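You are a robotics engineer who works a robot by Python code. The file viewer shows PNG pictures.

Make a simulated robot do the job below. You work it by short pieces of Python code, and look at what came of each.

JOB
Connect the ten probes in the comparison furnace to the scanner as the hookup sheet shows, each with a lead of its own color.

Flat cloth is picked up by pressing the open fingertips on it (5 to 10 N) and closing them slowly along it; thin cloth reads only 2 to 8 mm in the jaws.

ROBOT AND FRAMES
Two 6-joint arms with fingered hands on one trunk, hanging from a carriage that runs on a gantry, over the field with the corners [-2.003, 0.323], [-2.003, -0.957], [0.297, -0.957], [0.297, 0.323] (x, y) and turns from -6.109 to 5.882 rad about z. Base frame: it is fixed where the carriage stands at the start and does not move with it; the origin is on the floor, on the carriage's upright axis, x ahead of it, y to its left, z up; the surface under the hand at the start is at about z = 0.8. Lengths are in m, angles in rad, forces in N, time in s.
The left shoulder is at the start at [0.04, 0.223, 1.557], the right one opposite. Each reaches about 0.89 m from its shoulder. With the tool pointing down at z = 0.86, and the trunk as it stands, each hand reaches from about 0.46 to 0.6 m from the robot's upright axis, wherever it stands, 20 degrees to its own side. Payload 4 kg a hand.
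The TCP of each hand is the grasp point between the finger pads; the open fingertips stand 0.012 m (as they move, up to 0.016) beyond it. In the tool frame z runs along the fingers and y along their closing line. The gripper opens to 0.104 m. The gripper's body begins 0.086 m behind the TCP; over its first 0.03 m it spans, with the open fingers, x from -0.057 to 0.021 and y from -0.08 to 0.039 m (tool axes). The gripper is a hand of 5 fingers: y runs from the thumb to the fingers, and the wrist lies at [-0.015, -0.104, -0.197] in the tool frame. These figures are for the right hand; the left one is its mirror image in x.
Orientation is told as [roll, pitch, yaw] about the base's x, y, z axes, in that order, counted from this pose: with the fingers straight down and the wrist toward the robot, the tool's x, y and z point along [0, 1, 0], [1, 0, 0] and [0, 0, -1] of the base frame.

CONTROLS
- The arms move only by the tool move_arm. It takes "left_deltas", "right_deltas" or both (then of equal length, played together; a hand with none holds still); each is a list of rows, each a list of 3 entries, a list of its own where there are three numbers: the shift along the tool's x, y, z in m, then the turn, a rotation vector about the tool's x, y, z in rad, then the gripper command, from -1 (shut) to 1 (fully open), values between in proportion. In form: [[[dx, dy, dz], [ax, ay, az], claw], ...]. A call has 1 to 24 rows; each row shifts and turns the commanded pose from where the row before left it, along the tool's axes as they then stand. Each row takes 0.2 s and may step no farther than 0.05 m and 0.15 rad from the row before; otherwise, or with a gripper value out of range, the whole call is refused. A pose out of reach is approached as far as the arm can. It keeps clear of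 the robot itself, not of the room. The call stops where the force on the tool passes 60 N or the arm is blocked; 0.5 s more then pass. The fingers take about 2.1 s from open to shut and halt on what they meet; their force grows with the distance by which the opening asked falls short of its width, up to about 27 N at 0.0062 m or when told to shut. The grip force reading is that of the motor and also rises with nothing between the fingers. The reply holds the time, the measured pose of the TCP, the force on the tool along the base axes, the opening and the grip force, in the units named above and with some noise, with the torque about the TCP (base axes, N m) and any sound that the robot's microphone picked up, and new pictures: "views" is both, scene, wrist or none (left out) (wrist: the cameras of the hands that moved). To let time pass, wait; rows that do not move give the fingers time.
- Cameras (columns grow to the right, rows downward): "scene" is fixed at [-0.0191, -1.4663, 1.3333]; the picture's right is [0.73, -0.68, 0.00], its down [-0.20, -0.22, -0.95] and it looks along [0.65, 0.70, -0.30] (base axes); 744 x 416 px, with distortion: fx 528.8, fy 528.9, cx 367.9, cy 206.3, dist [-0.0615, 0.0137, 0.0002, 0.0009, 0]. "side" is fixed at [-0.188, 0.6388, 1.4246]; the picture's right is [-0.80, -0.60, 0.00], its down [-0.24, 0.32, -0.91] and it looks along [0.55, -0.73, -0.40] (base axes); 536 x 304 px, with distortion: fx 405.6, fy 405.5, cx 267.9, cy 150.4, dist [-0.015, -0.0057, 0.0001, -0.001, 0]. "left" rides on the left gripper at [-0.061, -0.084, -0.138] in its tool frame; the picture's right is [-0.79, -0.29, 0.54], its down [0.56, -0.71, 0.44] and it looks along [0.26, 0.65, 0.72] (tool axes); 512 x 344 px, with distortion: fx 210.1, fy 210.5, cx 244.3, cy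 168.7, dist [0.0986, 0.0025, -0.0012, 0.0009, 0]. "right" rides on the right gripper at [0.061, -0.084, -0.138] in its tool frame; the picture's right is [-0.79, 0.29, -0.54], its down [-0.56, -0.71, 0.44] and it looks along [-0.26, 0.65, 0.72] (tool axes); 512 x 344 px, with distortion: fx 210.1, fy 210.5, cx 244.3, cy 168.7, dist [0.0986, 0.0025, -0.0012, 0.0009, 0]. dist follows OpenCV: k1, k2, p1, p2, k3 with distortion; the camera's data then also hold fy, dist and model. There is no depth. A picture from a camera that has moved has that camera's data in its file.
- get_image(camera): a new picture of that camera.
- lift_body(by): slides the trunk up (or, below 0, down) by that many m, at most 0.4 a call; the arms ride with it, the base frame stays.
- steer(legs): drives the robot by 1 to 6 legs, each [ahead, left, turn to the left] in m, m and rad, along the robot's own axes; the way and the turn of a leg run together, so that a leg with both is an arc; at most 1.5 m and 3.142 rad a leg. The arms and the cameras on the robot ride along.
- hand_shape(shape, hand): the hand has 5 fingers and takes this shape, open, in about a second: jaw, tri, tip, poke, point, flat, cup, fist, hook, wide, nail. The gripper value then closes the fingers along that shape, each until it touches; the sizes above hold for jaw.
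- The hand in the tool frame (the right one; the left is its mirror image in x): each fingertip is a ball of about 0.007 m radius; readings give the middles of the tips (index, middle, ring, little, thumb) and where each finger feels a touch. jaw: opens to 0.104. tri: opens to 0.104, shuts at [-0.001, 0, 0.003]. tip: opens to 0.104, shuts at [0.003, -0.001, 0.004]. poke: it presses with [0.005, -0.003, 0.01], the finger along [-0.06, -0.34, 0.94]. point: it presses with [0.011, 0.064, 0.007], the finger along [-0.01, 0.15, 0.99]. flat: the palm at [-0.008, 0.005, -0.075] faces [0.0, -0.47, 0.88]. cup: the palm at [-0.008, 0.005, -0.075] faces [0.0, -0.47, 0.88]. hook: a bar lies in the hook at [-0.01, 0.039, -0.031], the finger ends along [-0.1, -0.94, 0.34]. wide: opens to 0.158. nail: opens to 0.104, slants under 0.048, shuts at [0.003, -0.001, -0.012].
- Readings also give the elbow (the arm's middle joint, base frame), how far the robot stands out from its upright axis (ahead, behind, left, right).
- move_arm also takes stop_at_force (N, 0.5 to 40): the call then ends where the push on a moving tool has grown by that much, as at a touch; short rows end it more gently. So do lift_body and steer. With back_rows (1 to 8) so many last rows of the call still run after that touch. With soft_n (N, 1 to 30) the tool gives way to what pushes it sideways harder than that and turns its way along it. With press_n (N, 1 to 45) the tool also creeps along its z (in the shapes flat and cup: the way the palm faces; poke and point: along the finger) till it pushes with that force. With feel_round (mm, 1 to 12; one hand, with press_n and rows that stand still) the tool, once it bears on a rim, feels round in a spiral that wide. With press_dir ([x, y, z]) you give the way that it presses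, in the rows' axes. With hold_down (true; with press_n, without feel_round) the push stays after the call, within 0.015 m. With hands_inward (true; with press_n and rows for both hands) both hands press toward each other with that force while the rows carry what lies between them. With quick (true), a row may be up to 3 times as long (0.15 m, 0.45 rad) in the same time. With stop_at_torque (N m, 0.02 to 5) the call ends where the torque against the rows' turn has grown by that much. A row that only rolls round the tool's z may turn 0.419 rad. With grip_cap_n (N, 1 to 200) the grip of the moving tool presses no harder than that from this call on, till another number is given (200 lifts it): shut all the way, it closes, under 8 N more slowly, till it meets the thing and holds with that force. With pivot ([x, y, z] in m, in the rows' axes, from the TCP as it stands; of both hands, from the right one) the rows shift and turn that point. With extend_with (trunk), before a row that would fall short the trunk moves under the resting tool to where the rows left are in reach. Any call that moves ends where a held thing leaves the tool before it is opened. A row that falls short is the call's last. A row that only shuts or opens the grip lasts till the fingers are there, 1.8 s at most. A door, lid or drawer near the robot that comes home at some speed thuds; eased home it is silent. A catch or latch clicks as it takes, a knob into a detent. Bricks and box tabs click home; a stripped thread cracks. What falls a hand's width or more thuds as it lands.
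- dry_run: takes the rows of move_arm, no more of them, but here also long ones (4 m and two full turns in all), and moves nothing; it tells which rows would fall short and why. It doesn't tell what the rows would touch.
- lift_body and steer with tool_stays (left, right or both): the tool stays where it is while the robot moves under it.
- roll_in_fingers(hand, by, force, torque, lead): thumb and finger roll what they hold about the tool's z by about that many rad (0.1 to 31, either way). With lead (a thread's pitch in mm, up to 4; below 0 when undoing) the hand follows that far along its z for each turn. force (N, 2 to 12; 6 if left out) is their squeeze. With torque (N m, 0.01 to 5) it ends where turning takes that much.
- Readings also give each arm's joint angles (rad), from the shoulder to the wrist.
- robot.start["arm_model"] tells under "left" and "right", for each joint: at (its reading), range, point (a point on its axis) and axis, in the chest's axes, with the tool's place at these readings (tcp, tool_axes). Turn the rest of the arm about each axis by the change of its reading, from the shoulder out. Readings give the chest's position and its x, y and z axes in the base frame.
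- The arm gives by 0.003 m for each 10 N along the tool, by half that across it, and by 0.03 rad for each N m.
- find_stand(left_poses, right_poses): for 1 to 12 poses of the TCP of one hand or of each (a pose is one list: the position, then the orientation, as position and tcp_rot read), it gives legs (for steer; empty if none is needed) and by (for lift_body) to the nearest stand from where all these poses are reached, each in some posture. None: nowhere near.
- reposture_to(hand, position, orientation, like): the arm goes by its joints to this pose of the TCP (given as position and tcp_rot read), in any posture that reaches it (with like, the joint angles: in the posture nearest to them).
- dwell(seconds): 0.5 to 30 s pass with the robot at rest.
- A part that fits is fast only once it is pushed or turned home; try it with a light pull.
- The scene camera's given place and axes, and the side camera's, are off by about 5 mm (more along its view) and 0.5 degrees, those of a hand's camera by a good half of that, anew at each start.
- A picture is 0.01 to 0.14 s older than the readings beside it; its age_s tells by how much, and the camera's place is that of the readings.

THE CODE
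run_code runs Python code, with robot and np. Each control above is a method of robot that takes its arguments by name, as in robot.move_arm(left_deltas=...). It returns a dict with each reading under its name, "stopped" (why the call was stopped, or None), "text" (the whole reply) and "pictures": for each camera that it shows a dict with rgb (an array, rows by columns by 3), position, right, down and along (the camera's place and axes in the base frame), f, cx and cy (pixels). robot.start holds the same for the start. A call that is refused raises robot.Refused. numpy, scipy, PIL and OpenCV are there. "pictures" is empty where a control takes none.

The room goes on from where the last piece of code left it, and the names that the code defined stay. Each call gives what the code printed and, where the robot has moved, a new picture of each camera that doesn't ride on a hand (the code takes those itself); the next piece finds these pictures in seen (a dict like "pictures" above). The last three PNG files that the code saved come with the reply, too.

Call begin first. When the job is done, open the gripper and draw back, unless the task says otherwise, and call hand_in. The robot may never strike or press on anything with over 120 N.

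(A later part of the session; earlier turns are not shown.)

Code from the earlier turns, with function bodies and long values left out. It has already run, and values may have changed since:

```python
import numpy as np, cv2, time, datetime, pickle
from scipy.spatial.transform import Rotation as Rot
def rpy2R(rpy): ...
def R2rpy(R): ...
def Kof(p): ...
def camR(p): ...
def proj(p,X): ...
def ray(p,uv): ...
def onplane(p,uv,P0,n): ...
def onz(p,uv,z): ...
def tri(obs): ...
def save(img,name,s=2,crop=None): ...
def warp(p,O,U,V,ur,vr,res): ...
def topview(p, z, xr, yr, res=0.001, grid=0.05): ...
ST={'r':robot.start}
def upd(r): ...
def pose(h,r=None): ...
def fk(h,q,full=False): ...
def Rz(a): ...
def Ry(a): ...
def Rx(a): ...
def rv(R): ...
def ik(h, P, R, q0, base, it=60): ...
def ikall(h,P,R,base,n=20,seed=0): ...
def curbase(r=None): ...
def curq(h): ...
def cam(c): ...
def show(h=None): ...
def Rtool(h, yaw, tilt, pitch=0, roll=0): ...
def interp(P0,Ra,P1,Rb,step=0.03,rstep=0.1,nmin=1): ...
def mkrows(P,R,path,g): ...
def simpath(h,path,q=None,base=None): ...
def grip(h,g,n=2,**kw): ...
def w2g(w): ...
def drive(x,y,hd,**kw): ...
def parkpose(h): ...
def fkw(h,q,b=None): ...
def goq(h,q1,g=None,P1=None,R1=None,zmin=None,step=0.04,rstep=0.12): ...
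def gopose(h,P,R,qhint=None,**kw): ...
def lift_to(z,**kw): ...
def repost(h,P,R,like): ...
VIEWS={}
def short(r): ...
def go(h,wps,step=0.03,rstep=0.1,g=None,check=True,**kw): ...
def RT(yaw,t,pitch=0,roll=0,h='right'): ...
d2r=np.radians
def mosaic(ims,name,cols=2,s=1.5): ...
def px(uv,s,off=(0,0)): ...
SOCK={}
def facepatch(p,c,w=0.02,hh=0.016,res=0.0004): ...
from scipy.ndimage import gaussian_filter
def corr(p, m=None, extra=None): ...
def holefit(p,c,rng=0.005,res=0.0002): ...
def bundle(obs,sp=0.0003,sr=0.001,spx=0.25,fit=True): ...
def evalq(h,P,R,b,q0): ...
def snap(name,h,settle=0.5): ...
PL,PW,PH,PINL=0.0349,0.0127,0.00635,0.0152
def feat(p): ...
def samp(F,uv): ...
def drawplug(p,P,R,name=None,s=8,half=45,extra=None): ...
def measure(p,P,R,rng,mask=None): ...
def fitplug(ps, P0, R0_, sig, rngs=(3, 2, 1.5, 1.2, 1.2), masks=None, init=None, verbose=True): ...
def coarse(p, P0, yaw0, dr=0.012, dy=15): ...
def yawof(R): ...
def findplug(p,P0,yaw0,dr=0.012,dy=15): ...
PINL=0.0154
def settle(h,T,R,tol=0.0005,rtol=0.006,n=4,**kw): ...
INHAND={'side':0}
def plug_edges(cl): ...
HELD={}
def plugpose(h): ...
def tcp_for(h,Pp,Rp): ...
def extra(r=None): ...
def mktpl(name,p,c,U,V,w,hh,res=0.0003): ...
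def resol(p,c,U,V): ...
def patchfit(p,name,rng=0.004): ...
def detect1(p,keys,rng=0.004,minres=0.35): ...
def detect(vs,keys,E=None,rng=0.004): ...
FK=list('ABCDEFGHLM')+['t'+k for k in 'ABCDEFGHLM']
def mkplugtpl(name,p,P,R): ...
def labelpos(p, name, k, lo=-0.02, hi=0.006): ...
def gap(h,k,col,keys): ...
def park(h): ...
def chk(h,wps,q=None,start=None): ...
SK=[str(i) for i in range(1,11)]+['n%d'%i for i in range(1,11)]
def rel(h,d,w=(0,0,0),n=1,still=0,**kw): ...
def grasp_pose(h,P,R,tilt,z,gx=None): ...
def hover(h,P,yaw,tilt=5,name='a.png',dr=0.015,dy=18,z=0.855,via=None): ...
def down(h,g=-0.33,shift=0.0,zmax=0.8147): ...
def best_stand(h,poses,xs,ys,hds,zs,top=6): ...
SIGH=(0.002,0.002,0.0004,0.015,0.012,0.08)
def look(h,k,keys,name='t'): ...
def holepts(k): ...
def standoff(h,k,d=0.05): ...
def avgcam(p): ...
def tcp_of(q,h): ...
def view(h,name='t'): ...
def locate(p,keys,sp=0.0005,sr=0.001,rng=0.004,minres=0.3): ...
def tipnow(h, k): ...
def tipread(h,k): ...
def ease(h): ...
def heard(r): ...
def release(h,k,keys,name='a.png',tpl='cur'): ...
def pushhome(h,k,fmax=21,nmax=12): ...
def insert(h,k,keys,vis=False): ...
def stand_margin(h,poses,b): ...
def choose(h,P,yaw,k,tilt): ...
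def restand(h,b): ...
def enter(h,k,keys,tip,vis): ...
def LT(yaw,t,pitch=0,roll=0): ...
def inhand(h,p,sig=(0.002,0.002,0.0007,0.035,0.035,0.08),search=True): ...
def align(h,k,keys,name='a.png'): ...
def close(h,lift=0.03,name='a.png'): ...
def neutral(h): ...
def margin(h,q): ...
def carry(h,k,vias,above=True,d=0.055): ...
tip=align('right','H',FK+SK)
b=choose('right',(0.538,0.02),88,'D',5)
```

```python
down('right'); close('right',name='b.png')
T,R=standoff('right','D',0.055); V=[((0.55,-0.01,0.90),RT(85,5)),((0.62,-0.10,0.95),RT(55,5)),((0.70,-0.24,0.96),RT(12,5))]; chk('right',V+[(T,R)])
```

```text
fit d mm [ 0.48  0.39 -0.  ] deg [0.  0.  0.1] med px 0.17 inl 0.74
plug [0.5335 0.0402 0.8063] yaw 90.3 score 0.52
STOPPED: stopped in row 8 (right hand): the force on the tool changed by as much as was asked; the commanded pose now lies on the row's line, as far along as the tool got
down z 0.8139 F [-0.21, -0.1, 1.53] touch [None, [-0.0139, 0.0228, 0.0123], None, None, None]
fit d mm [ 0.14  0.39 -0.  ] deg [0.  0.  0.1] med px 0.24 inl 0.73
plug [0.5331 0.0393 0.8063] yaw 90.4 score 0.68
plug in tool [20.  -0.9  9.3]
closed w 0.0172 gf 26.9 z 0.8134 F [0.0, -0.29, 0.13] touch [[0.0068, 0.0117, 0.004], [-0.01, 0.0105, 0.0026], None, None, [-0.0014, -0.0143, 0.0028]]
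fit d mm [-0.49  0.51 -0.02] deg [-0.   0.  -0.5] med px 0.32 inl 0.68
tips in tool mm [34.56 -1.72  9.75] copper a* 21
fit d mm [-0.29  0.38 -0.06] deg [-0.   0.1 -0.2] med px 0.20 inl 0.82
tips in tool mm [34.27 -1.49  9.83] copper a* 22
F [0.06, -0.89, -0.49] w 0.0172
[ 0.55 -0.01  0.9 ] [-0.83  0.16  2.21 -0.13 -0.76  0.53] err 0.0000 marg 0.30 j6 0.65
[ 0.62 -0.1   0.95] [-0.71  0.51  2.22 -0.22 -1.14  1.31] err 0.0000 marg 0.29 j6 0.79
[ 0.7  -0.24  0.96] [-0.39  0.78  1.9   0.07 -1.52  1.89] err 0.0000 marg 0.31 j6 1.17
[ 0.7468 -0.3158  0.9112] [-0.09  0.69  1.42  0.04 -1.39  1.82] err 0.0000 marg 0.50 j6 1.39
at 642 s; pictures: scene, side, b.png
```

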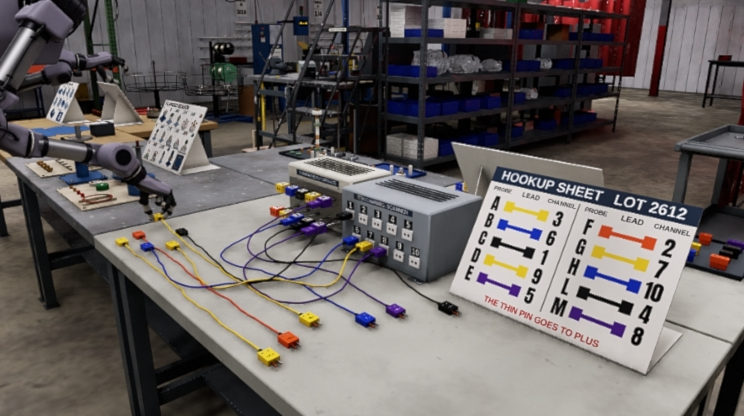

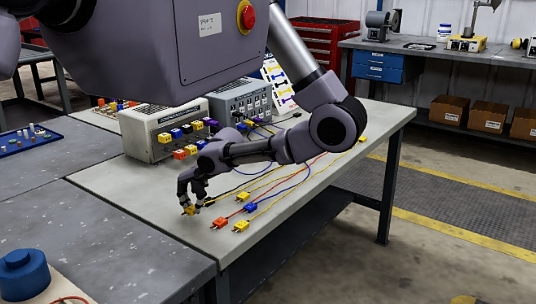

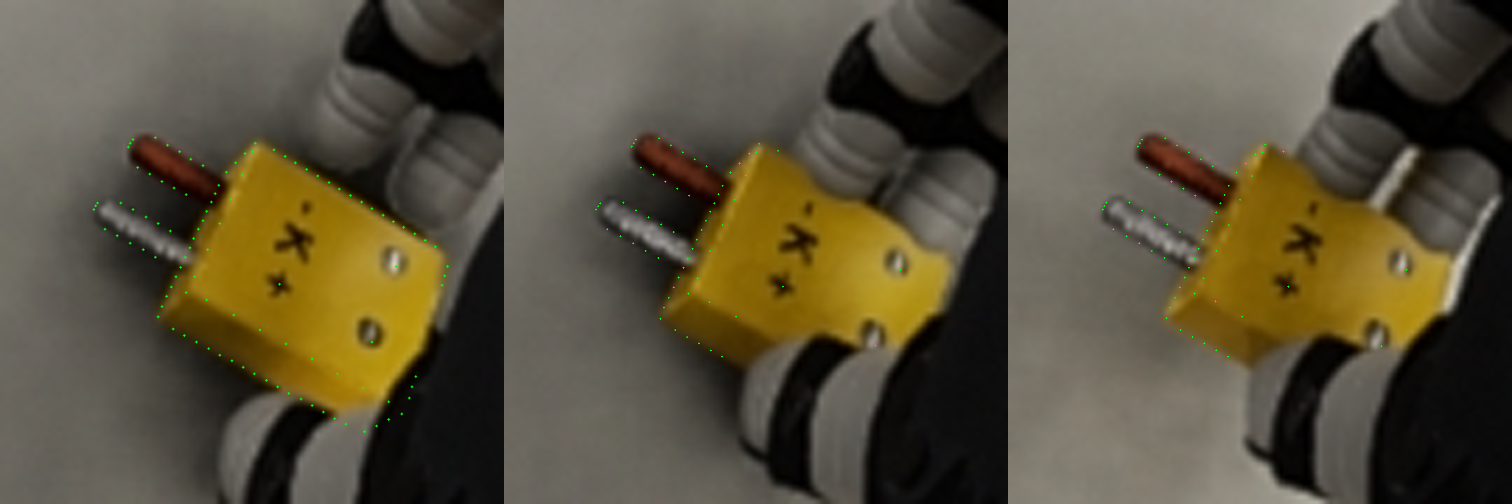

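```python
carry('right','D',V[:2]+[((0.70,-0.21,0.95),RT(12,5))],above=False); tip=align('right','D',FK+SK)
save(cam('scene'),'c.png',4,(100,170,400,340))
```

```text
locate ['D', 'tD', 'tE', 'tG', 'tH', 'tL'] shift [ 0.5 -0.3  0.5] res 0.09
fit d mm [-0.95  0.57  0.01] deg [-0.   0.  -2.1] med px 0.32 inl 0.58
tips in tool mm [33.58 -0.58  9.68] copper a* 21
tip-hole mm [-57.06  -2.6    1.57] deg [-0.2 -0.3 -1.9] F [-0.34, 0.23, -0.33]
locate ['tC', 'tD', 'tE', 'tG', 'tH', 'tL'] shift [-0.2  0.4  0.2] res 0.12
fit d mm [ 0.33  0.94 -0.05] deg [ 0.  0. -3.] med px 0.45 inl 0.52
tips in tool mm [34.83 -0.36  9.83] copper a* 23
tip-hole mm [-29.09  -0.18  -0.6 ] deg [ 0.2  0.  -1.1] F [0.25, -0.36, -0.18]
at 651 s; pictures: scene, side, a.png, c.png
```

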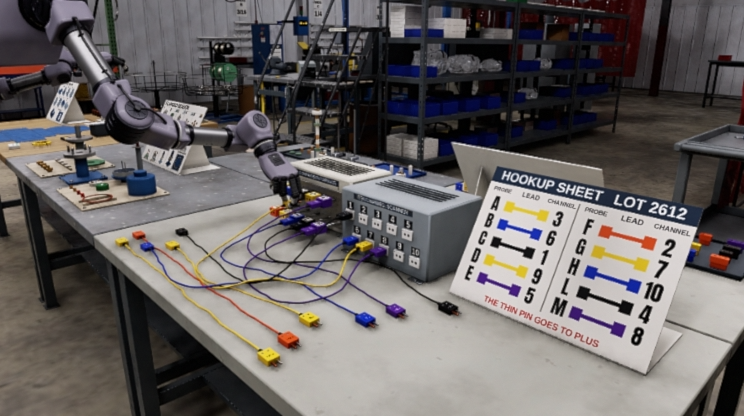

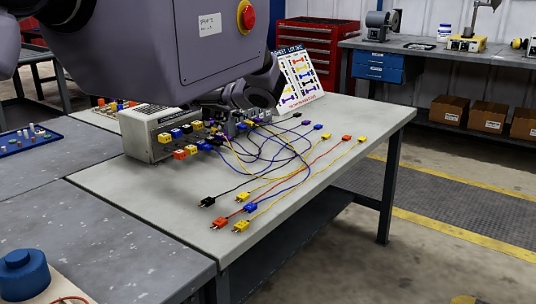

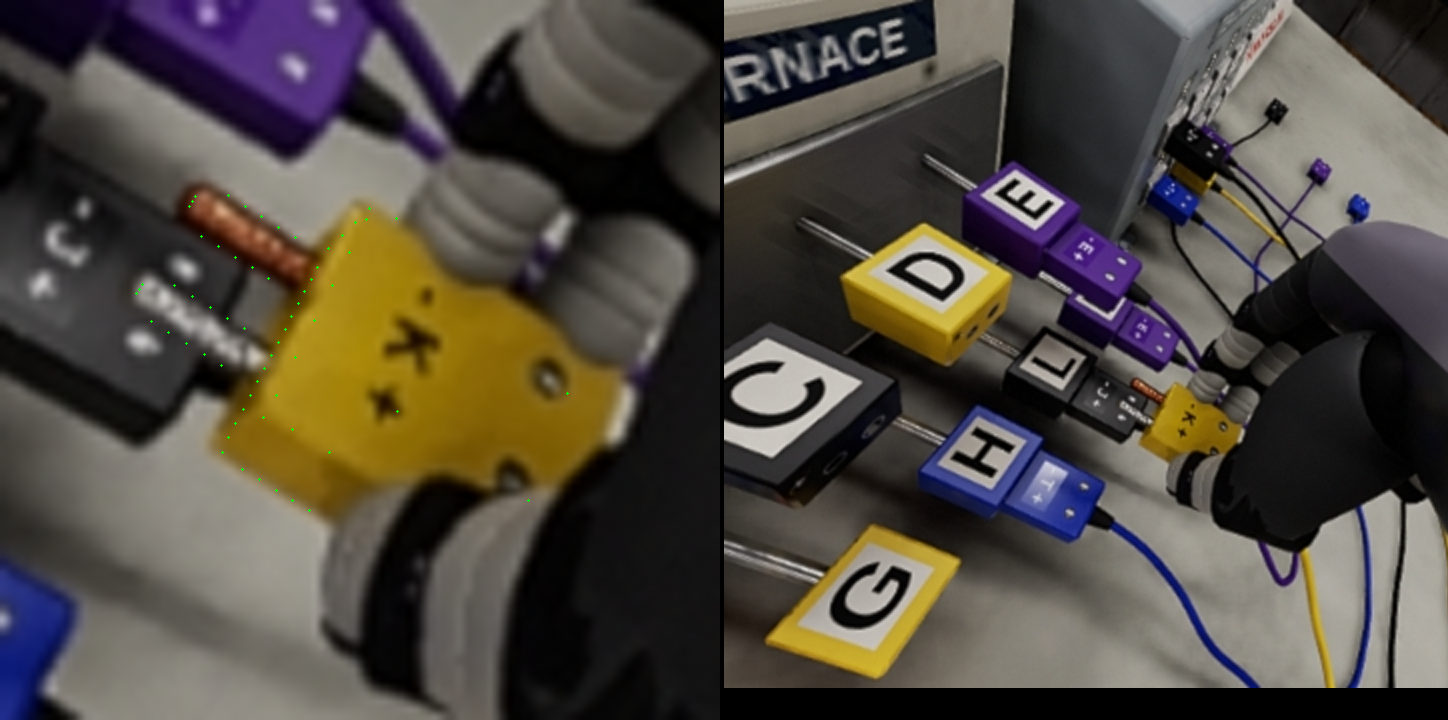

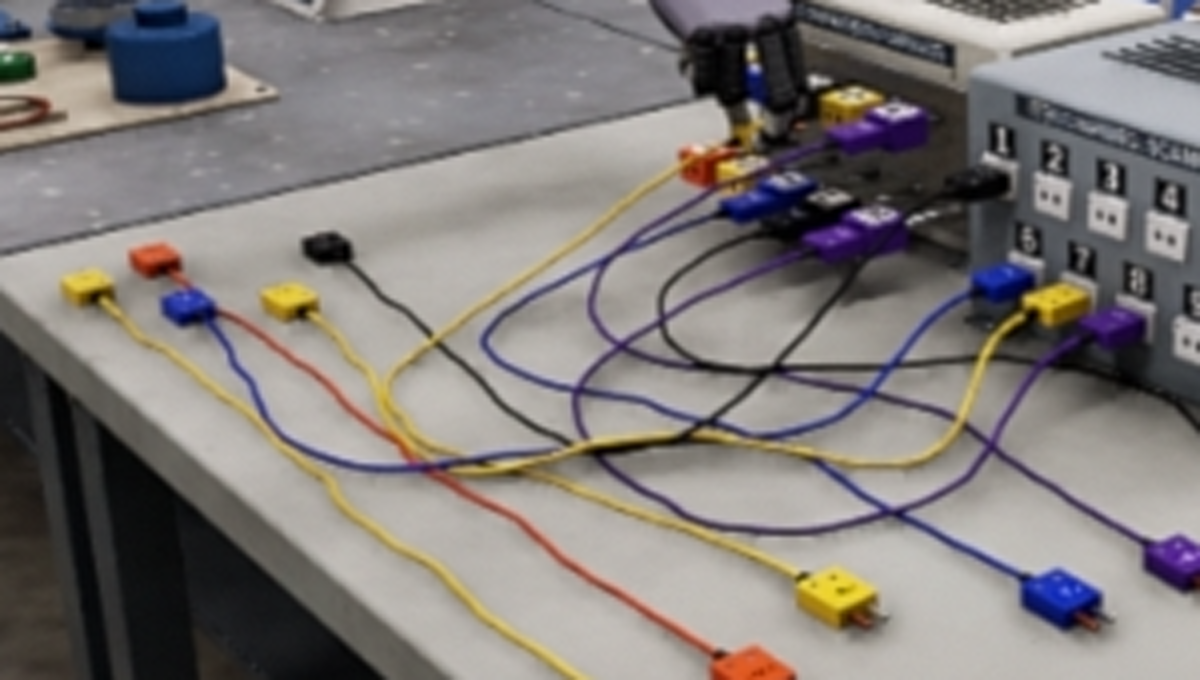

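```python
rel('right',[-0.045,0.012,0],n=5,still=1)
p,P1,R1,tip,im=look('right','D',FK+SK); est=HELD['right']['est']
rel('right',[0.045,-0.012,0],n=5,still=1)
def lookfix(h,k,keys):
    p=locate(snap('t',h),keys); P,R=p['tcp']; HP,HR=HELD[h]['est']; P1,R1=P+R@HP,R@HR; tip=P1+R1@[PINL,0,0]-SOCK[k]
    print('tip-hole (fixed in-hand)',np.round(tip*1000,2),'deg',np.round(np.degrees(rv(R1)),1)); INHAND['side']=1; im=drawplug(p,P1,R1); INHAND['side']=0
    return p,P1,R1,tip,im
p,P1,R1,tip,im2=lookfix('right','D',FK+SK)
mosaic([im,im2],'a.png',2,1)
```

```text
locate ['C', 'D', 'tD', 'tE', 'tG', 'tH', 'tL'] shift [ 0.1 -0.9  0. ] res 0.08
fit d mm [-0.1   0.34 -0.08] deg [0.1 0.1 0.5] med px 0.42 inl 0.57
tips in tool mm [34.45 -1.81  9.9 ] copper a* 23
tip-hole mm [-74.48  13.3   -0.66] deg [0.2 0.1 2.4] F [0.32, 0.02, -0.21]
locate ['tC', 'tD', 'tE', 'tG', 'tH'] shift [ 0.3 -0.2 -0.9] res 0.12
tip-hole (fixed in-hand) [-28.88   2.13  -1.44] deg [0.3 0.1 2.5]
at 655 s; pictures: scene, side, a.png
```

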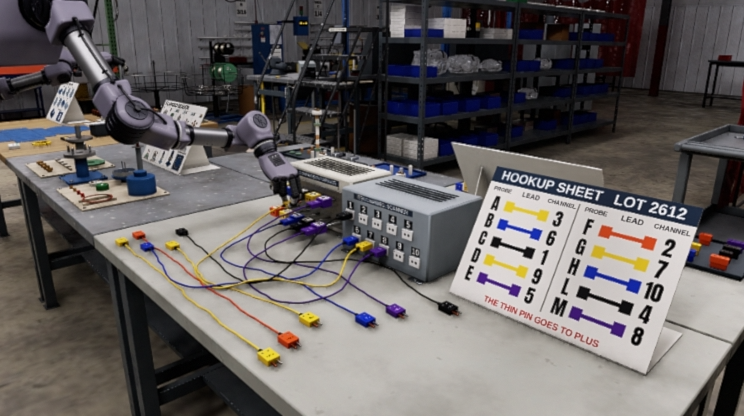

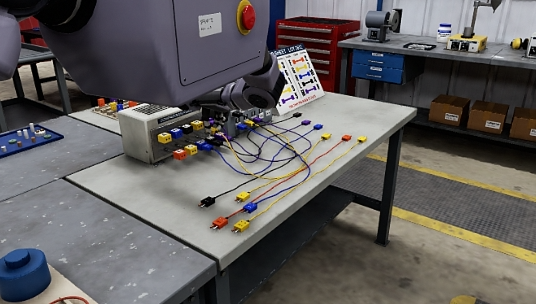

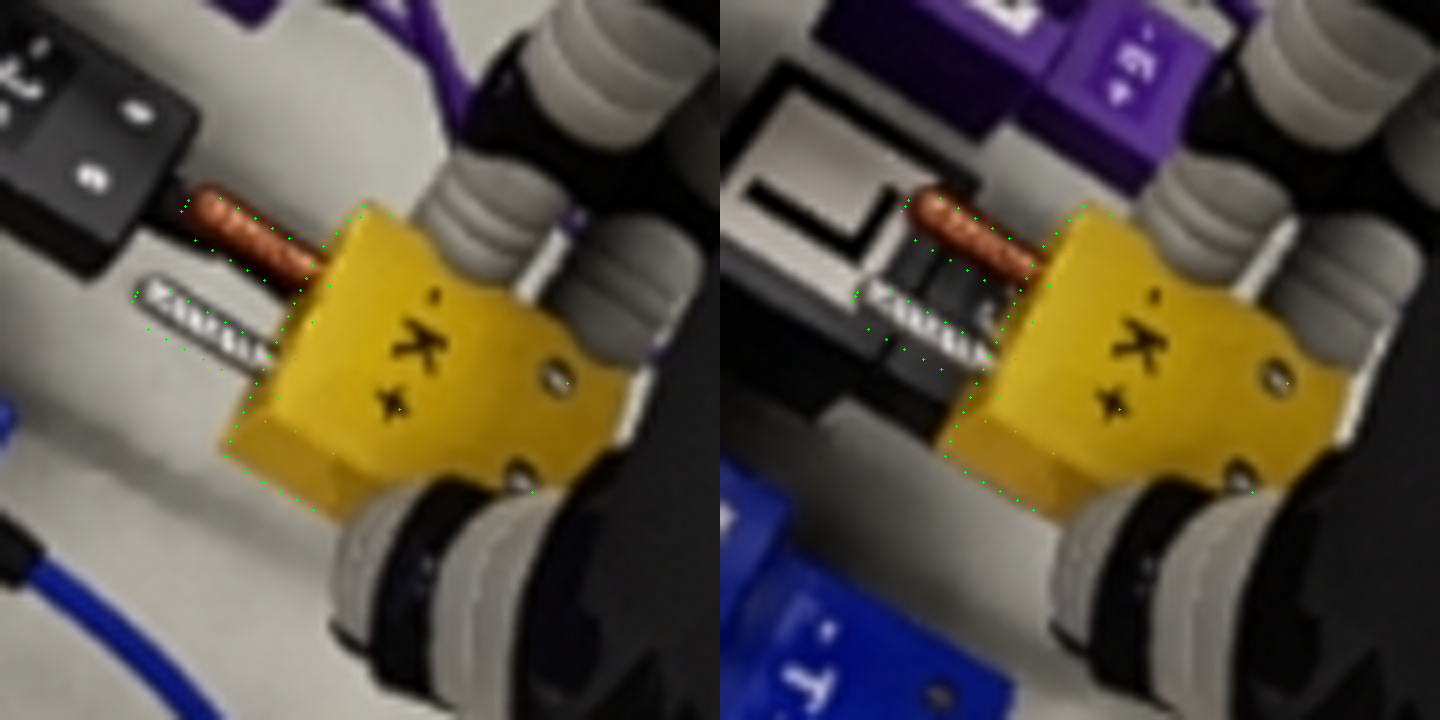

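```python
lib21=r'''
def measure(p,P,R,rng,mask=None):
    X,T,K=plug_edges(R.T@(p['position']-P)); W=P+X@R.T; uv=proj(p,W); t=proj(p,W+0.0005*T@R.T)-uv
    n=np.stack([-t[:,1],t[:,0]],1); n/=np.linalg.norm(n,axis=1)[:,None]+1e-9
    F=feat(p); col=np.median(samp(F,proj(p,P+np.array([[x,y,PH] for x in(-.004,-.006,-.017) for y in(-.004,0,.004)])@R.T)),0); chroma=np.hypot(col[1],col[2])>18
    ss=np.arange(-rng-0.5,rng+0.51,0.25); S=samp(F,uv[:,None,:]+ss[None,:,None]*n[:,None,:])
    Wc=np.array([[0.08,1,1] if chroma else [0.6,1,1],[0.02,2.0,0.7],[0.6,0.3,0.3],[0.6,1,1]])[K]
    D=S[:,4:]-S[:,:-4]; G=np.sqrt((D**2*Wc[:,None,:]).sum(-1)); sm=ss[2:-2]
    Gw=G*np.exp(-0.5*(sm/(rng*0.8))**2); i=Gw.argmax(1); off=np.zeros(len(i))
    for k in range(len(i)):
        w=np.maximum(G[k]-0.6*G[k,i[k]],0)*(np.abs(sm-sm[i[k]])<=1.0); off[k]=(w*sm).sum()/(w.sum()+1e-9)
    g=G[np.arange(len(i)),i]; w=np.clip(g/12,0,1)*np.choose(K,[1,1.3,0.3,0.2])*(g>2.5)
    w*=(uv[:,0]>2)&(uv[:,1]>2)&(uv[:,0]<p['rgb'].shape[1]-3)&(uv[:,1]<p['rgb'].shape[0]-3)
    return X,uv+off[:,None]*n,n,w
'''
open('lib21.py','w').write(lib21); exec(lib21)
ims=[]
for n_ in ['g0','g1']:
    q=corr(VIEWS[n_]); q['tcp']=tcp_of(q,'right'); ims.append(inhand('right',q,SIGH)[2])
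ims.append(inhand('right',p,SIGH)[2])
rel('right',[-0.06,0.035,0.0],n=6,still=1); p2=view('right'); ims.append(inhand('right',p2,SIGH)[2])
mosaic(ims,'a.png',2,1)
```

```text
fit d mm [-0.22  0.76 -0.06] deg [-0.  -0.1 -1.9] med px 0.54 inl 0.49
tips in tool mm [34.32 -0.84  9.76] copper a* 21
fit d mm [-0.45  0.31 -0.1 ] deg [0.  0.1 0.1] med px 0.37 inl 0.70
tips in tool mm [34.1  -1.6   9.85] copper a* 22
fit d mm [ 0.16  0.75 -0.09] deg [-0.  -0.  -3.1] med px 0.33 inl 0.70
tips in tool mm [34.65 -0.16  9.85] copper a* 22
fit d mm [-0.6   0.93 -0.05] deg [-0.1 -0.1 -1.4] med px 0.35 inl 0.68
tips in tool mm [33.95 -1.33  9.7 ] copper a* 21
at 657 s; pictures: scene, side, a.png
```

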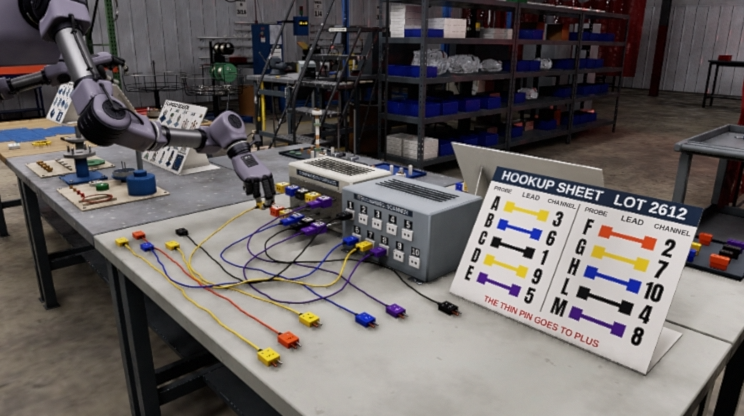

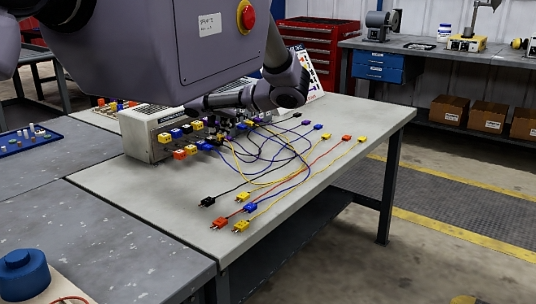

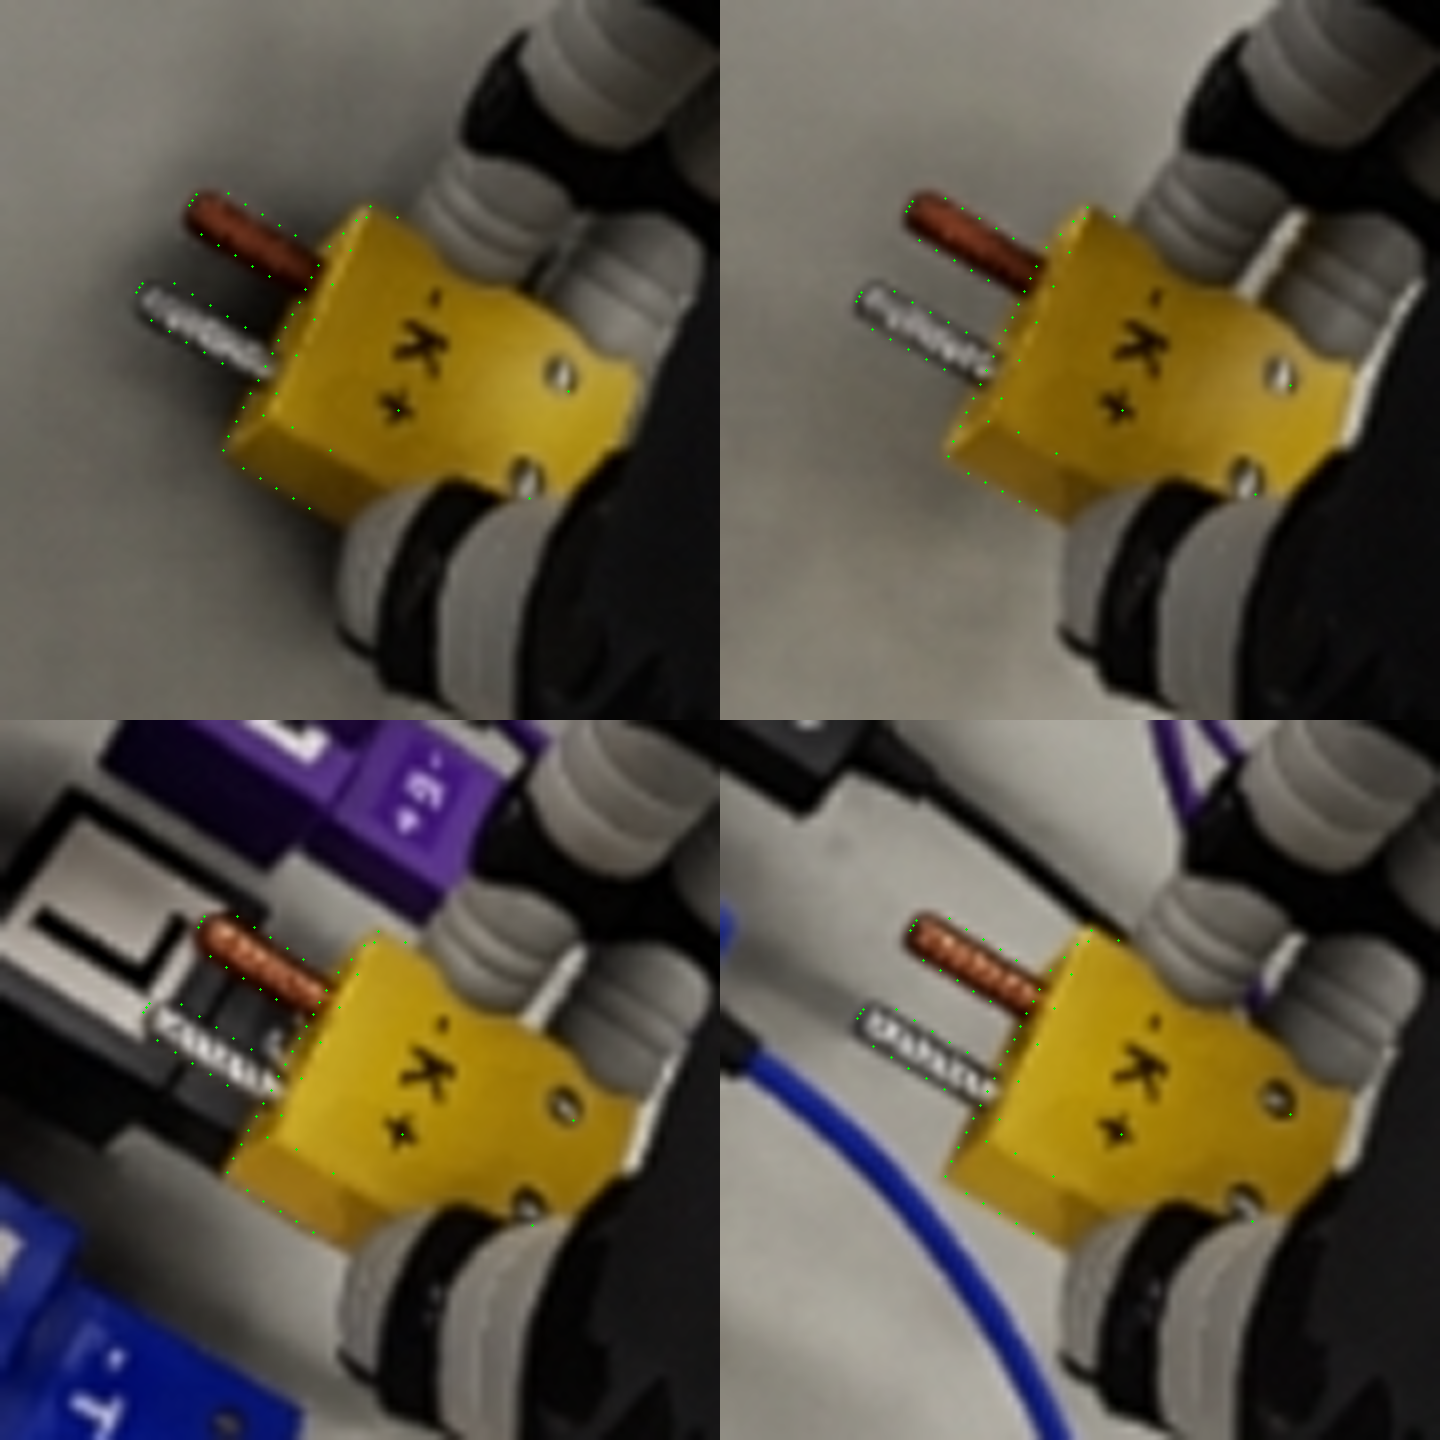

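```python
src=open('lib7.py').read(); exec(src[src.index('def measure'):src.index('def fitplug')].replace('def measure','def measure0'))
lib21=r'''
MARKS={}
def hp(a,s=8): g=a.astype(np.float32).mean(2); return g-gaussian_filter(g,s)
def mkmarks(p,P,R):
    MARKS.clear()
    for nm,c,w,hh in [('plus',(-0.0104,0.0056),0.003,0.003),('letter',(-0.0104,-0.003),0.006,0.0036),('sL',(-0.026,0.0062),0.003,0.003),('sR',(-0.026,-0.0062),0.003,0.003)]:
        X=np.array([c[0],c[1],PH]); MARKS[nm]=(X,w,hh,hp(warp(p,P+R@X,R@[0,-1,0],R@[-1,0,0],(-w-.002,w+.002),(-hh-.002,hh+.002),0.0002))[10:-10,10:-10].copy())
def measure(p,P,R,rng,mask=None):
    X,uv,n,w=measure0(p,P,R,rng,mask)
    if INHAND['side'] and MARKS:
        side=np.sign((R.T@(p['position']-P))[1]); r=0.002
        for nm,(Xm,ww,hh,tm) in MARKS.items():
            if nm[0]=='s' and Xm[1]*side>0: continue
            big=hp(warp(p,P+R@Xm,R@[0,-1,0],R@[-1,0,0],(-ww-r-.002,ww+r+.002),(-hh-r-.002,hh+r+.002),0.0002))[10:-10,10:-10]
            sc=cv2.matchTemplate(np.ascontiguousarray(big),tm,cv2.TM_CCOEFF_NORMED); iy,ix=np.unravel_index(sc.argmax(),sc.shape)
            if sc.max()<0.6 or iy in(0,sc.shape[0]-1) or ix in(0,sc.shape[1]-1): continue
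            u=proj(p,P+R@(Xm+[-(iy*0.0002-r),-(ix*0.0002-r),0]))[0]; wt=2.5 if nm[0]!='s' else 1.5
            X=np.r_[X,[Xm,Xm]]; uv=np.r_[uv,[u,u]]; n=np.r_[n,[[1,0],[0,1]]]; w=np.r_[w,[wt,wt]]
    return X,uv,n,w
_mk=mkplugtpl
def mkplugtpl(name,p,P,R):
    _mk(name,p,P,R); mkmarks(p,P,R)
'''
open('lib21.py','w').write(lib21); exec(lib21)
q=corr(VIEWS['hov']); mkmarks(q,*findplug(q,(0.534,0.040),d2r(90),0.003,3))
ims=[]
for n_ in ['g0','g1']:
    q=corr(VIEWS[n_]); q['tcp']=tcp_of(q,'right'); ims.append(inhand('right',q,SIGH)[2])
ims.append(inhand('right',p,SIGH)[2]); ims.append(inhand('right',p2,SIGH)[2])
mosaic(ims,'a.png',2,1)
```

```text
fit d mm [ 0.7   1.01 -0.  ] deg [-0.   0.   0.2] med px 0.15 inl 0.78
plug [0.5339 0.0397 0.8063] yaw 90.2 score 0.74
fit d mm [-0.17  0.56 -0.02] deg [ 0.  -0.3 -0.6] med px 0.44 inl 0.57
tips in tool mm [34.41 -1.39  9.56] copper a* 21
fit d mm [-0.31  0.43 -0.05] deg [ 0.2 -0.  -0.3] med px 0.16 inl 0.81
tips in tool mm [34.25 -1.45  9.76] copper a* 22
fit d mm [0.07 0.65 0.02] deg [ 0.4 -0.3 -2.4] med px 0.44 inl 0.52
tips in tool mm [34.61 -0.48  9.55] copper a* 23
fit d mm [-0.27  0.86 -0.02] deg [-0.  -0.2 -0.6] med px 0.09 inl 0.90
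tips in tool mm [34.3  -1.72  9.65] copper a* 21
at 657 s; pictures: a.png
```

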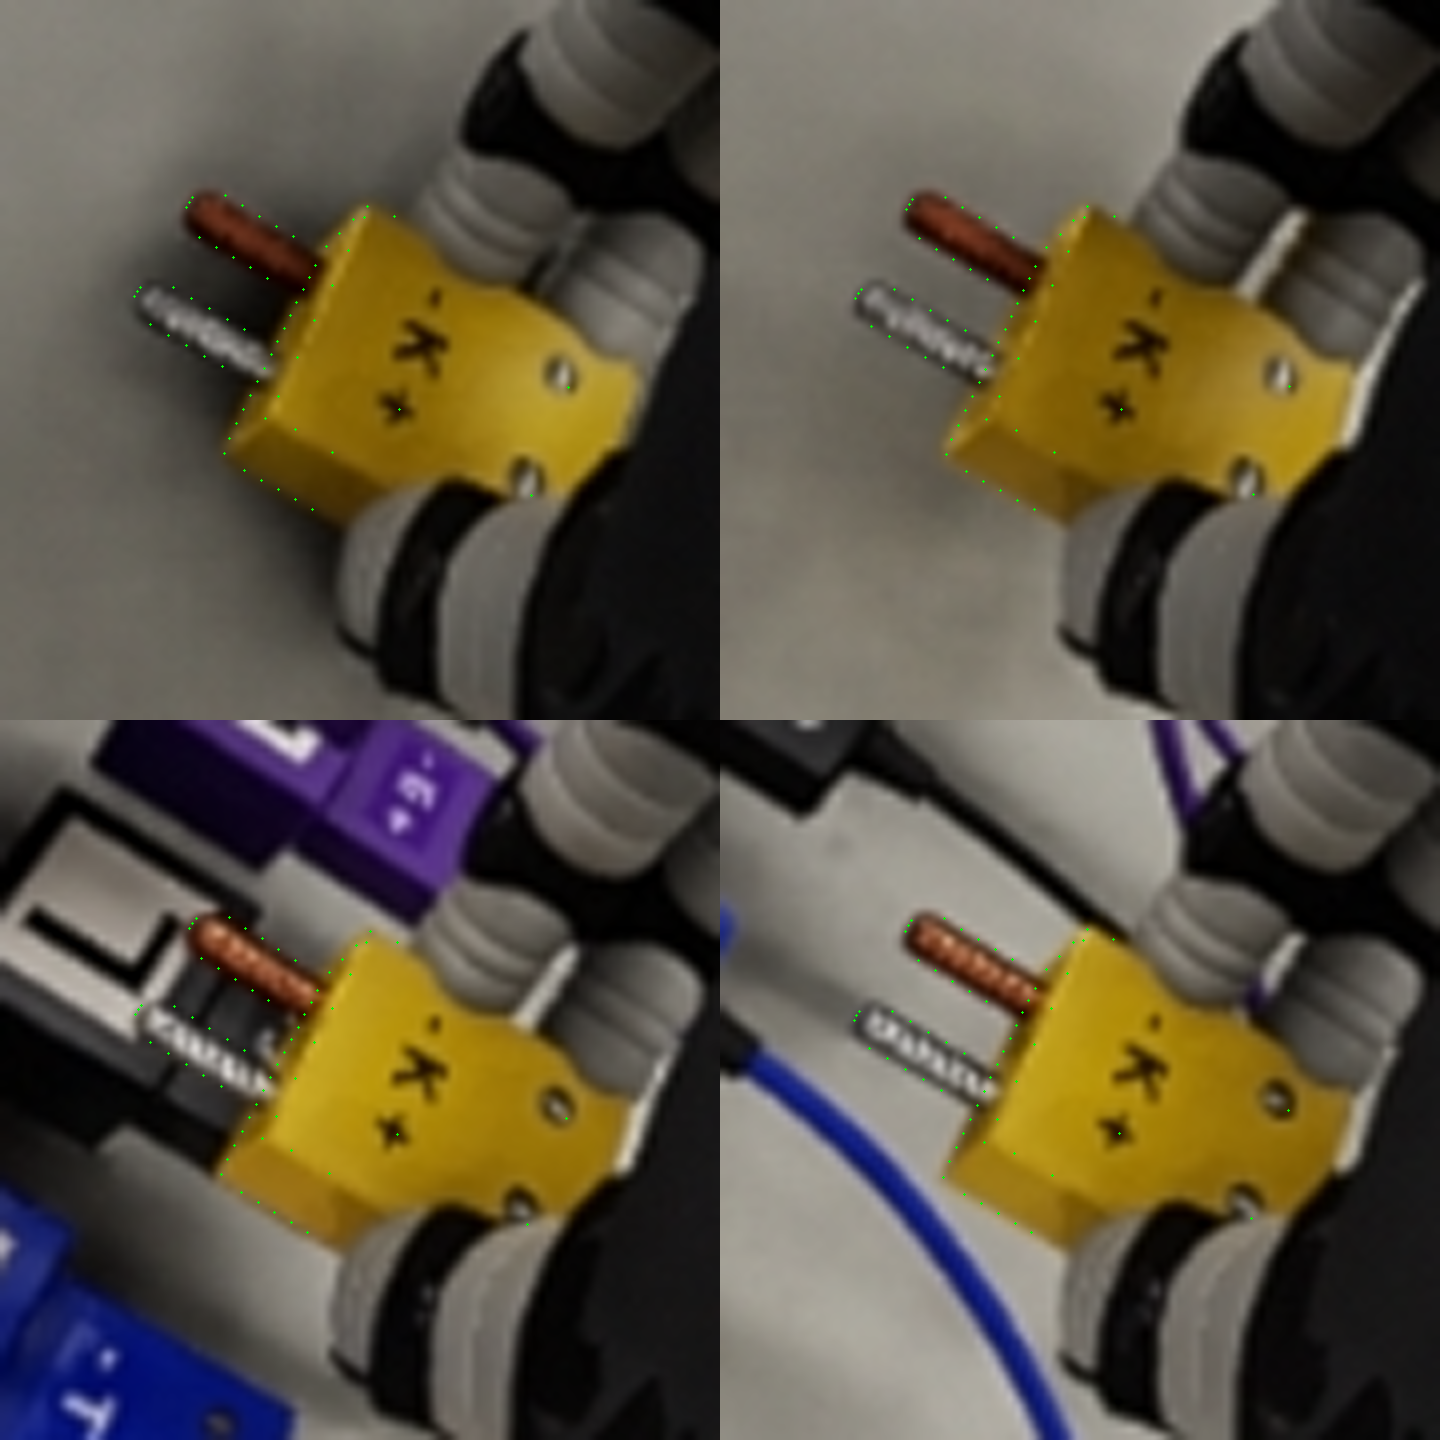

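```python
src=open('lib7.py').read().replace("    if verbose: print('fit d mm'","    FITQ['med']=np.median(np.abs(rr[ww>0.3]))\n    if verbose: print('fit d mm'"); open('lib7.py','w').write(src)
FITQ={}; exec(src[src.index('def fitplug'):src.index('def coarse')])
lib22=r'''
def addfit(h):
    L=HELD[h].setdefault('fits',[]); L.append((1/max(FITQ['med'],0.1)**3,HELD[h]['est'])); w=np.array([l[0] for l in L]); w/=w.sum()
    HELD[h]['est']=(sum(wi*l[1][0] for wi,l in zip(w,L)),Rot.from_matrix([l[1][1] for l in L]).mean(weights=w).as_matrix())
def look(h,k,keys,name='t'):
    p=locate(snap(name,h),keys); inhand(h,p,SIGH); raw=HELD[h]['est']; addfit(h)
    P,R=p['tcp']; HP,HR=HELD[h]['est']; P1,R1=P+R@HP,R@HR; tip=P1+R1@[PINL,0,0]-SOCK[k]
    INHAND['side']=1; im=drawplug(p,P1,R1); INHAND['side']=0
    p['dev']=np.linalg.norm(raw[0]+raw[1]@[PINL,0,0]-HP-HR@[PINL,0,0])
    print('tip-hole mm',np.round(tip*1000,2),'deg',np.round(np.degrees(rv(R1)),1),'F',ST['r'].get(h+'_mean force'),'dev %.1f'%(p['dev']*1000))
    return p,P1,R1,tip,im
def align(h,k,keys,name='a.png',lim=0.008):
    p,P1,R1,tip,im=look(h,k,keys); ims=[im,cv2.resize(p['rgb'],None,fx=2,fy=2,interpolation=cv2.INTER_CUBIC)[:,(0 if h=='right' else 300):(724 if h=='right' else 1024)]]
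    mosaic(ims,name,2,1)
    if p['n']<2 or np.abs(tip[1:]).max()>lim or np.abs(rv(R1)).max()>0.09: raise Exception('check the stand-off')
    w=-rv(R1); w=np.where(np.abs(w)>0.008,w,0); P,R=p['tcp']; arm=P1+R1@[PINL,0,0]-P
    rel(h,np.array([-0.03,0,0])-tip-np.cross(w,arm),w,n=max(4,int(np.linalg.norm(tip)/0.012)),still=1)
    p,P1,R1,tip,im=look(h,k,keys)
    if p['dev']>0.002: mosaic([ims[0],im],name,2,1); raise Exception('in-hand fits disagree')
    return tip
'''
open('lib22.py','w').write(lib22); exec(lib22)
src=open('lib20.py').read().replace("_,_,b=inhand(h,p,SIGH);","_,_,b=inhand(h,p,SIGH); addfit(h);"); open('lib20.py','w').write(src); exec(src)
tip=align('right','D',FK+SK,'b.png',lim=0.05)
enter('right','D',FK,tip,True); pushhome('right','D'); release('right','D',FK+SK)
```

```text
locate ['C', 'D', 'tD', 'tE', 'tG', 'tH', 'tL'] shift [ 0.3 -0.1  0.6] res 0.16
fit d mm [-0.23  0.86 -0.01] deg [-0.  -0.2 -0.6] med px 0.11 inl 0.86
tips in tool mm [34.34 -1.72  9.62] copper a* 21
tip-hole mm [-89.36  36.96  -0.27] deg [ 0.2 -0.3  1.4] F [0.05, 0.06, -0.08] dev 0.0
locate ['tC', 'tD', 'tE', 'tH', 'tL'] shift [ 0.2 -0.1 -0.7] res 0.1
fit d mm [0.31 1.32 0.09] deg [-0.1 -0.4 -5. ] med px 0.40 inl 0.62
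tips in tool mm [34.75  0.42  9.43] copper a* 19
tip-hole mm [-29.96  -0.55  -0.59] deg [ 0.  -0.4 -0.2] F [-0.3, 0.26, -0.24] dev 2.2
Traceback (most recent call last):
  File "code97", line 27, in <module>
    tip=align('right','D',FK+SK,'b.png',lim=0.05)
Exception: in-hand fits disagree
at 660 s; pictures: scene, side, b.png
```

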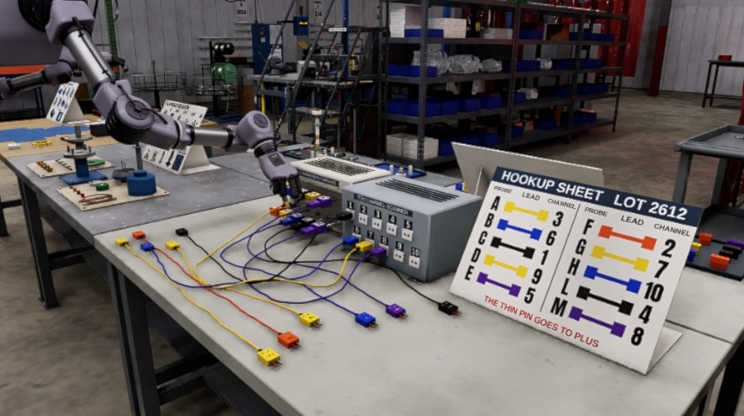

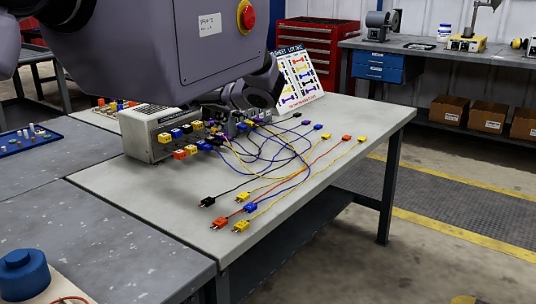

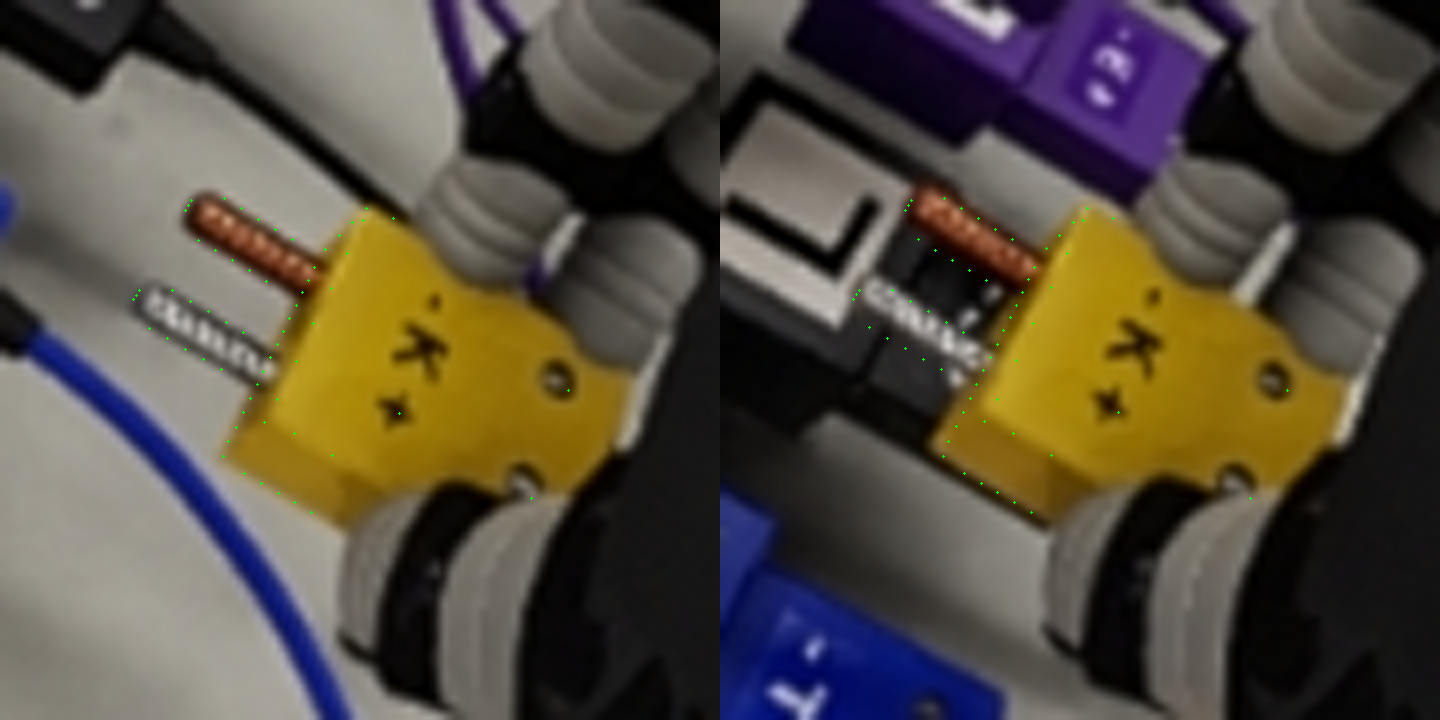

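```python
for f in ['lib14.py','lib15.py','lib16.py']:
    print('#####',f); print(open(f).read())
print(HELD['right'])
p,P1,R1,tip,im=lookfix('right','D',FK)
mosaic([im,cv2.resize(p['rgb'],None,fx=2,fy=2,interpolation=cv2.INTER_CUBIC)[:,0:724]],'a.png',2,1)
show('right')
```

```text
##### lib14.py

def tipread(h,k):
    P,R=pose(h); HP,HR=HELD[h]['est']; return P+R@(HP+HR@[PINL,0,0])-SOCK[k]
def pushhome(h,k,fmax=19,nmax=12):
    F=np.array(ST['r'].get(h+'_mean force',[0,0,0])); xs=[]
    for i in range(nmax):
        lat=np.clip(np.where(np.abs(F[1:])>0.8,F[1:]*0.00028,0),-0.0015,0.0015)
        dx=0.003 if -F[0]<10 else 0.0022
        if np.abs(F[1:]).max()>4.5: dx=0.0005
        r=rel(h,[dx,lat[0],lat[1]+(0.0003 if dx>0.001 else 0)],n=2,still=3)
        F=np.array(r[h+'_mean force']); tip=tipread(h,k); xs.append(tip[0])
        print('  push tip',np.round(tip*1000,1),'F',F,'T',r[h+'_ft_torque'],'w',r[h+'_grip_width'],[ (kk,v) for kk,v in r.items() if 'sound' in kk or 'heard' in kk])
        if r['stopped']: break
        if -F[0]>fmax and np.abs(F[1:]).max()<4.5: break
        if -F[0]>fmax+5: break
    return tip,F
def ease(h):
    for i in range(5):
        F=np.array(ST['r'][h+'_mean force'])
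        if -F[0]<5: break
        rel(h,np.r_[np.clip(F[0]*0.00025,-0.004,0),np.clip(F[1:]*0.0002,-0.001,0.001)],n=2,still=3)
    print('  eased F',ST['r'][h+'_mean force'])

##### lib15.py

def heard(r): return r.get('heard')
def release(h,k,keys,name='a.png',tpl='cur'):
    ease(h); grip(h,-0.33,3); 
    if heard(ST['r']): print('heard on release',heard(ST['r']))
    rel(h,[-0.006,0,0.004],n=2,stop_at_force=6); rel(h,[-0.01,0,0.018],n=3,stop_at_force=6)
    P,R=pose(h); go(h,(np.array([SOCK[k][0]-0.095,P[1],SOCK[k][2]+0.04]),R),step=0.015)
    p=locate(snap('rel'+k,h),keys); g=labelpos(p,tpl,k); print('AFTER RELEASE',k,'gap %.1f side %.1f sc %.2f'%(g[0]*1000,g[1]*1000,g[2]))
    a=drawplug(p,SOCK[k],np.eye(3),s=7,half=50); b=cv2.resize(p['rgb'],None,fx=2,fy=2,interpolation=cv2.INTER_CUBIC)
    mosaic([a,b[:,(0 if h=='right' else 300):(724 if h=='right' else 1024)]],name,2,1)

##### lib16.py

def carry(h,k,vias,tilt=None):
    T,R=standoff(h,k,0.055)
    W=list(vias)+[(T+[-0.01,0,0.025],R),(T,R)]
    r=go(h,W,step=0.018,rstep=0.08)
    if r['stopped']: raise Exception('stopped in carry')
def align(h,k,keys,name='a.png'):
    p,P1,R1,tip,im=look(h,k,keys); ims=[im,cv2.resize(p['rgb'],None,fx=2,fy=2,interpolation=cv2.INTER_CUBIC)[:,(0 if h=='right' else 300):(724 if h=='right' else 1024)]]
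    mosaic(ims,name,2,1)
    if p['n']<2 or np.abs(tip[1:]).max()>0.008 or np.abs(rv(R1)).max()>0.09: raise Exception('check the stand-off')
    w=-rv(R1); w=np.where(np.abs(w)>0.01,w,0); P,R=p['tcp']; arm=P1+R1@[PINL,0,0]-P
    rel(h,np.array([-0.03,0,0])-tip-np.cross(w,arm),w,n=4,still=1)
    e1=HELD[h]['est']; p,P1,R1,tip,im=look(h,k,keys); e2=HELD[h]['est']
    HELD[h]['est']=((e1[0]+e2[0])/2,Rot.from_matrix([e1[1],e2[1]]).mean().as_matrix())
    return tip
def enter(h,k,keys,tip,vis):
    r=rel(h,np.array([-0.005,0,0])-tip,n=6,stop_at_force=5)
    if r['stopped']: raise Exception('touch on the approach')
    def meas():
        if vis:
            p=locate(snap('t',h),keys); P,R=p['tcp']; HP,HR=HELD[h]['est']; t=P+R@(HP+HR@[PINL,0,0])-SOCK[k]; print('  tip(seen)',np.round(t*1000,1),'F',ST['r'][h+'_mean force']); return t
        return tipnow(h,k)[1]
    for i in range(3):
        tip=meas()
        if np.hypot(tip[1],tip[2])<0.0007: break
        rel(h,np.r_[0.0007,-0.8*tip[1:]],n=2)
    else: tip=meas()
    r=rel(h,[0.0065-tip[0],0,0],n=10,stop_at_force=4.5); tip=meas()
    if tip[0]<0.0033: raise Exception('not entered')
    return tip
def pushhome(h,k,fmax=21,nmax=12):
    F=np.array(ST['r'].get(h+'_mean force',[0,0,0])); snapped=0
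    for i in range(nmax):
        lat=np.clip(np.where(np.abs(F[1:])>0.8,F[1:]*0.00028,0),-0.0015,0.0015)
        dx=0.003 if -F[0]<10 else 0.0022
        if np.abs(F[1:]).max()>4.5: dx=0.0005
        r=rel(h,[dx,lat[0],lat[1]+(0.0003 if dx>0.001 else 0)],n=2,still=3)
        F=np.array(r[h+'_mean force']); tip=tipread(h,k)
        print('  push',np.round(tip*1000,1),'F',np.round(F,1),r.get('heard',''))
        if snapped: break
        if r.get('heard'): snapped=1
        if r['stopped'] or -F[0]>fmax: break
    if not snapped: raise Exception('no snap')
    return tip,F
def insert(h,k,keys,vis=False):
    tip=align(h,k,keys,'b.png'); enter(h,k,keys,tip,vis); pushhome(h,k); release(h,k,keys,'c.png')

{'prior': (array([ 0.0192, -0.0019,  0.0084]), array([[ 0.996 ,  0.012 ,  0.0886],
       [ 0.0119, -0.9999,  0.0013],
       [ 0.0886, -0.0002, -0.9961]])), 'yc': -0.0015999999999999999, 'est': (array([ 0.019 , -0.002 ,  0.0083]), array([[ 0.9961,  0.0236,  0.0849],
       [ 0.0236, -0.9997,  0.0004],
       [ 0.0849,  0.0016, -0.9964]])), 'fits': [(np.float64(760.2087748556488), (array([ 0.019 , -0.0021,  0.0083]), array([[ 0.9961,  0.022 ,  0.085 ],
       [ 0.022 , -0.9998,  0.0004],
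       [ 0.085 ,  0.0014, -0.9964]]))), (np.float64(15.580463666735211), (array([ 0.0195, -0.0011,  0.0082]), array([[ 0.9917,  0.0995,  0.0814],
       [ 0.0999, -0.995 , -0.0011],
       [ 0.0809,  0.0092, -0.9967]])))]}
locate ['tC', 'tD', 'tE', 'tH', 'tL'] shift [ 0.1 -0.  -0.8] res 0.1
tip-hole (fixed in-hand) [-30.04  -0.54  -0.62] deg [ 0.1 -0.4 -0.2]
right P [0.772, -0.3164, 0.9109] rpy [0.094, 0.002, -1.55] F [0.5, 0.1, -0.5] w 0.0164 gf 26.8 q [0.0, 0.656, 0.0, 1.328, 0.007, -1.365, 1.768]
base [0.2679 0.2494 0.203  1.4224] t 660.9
at 661 s; pictures: scene, side, a.png
```

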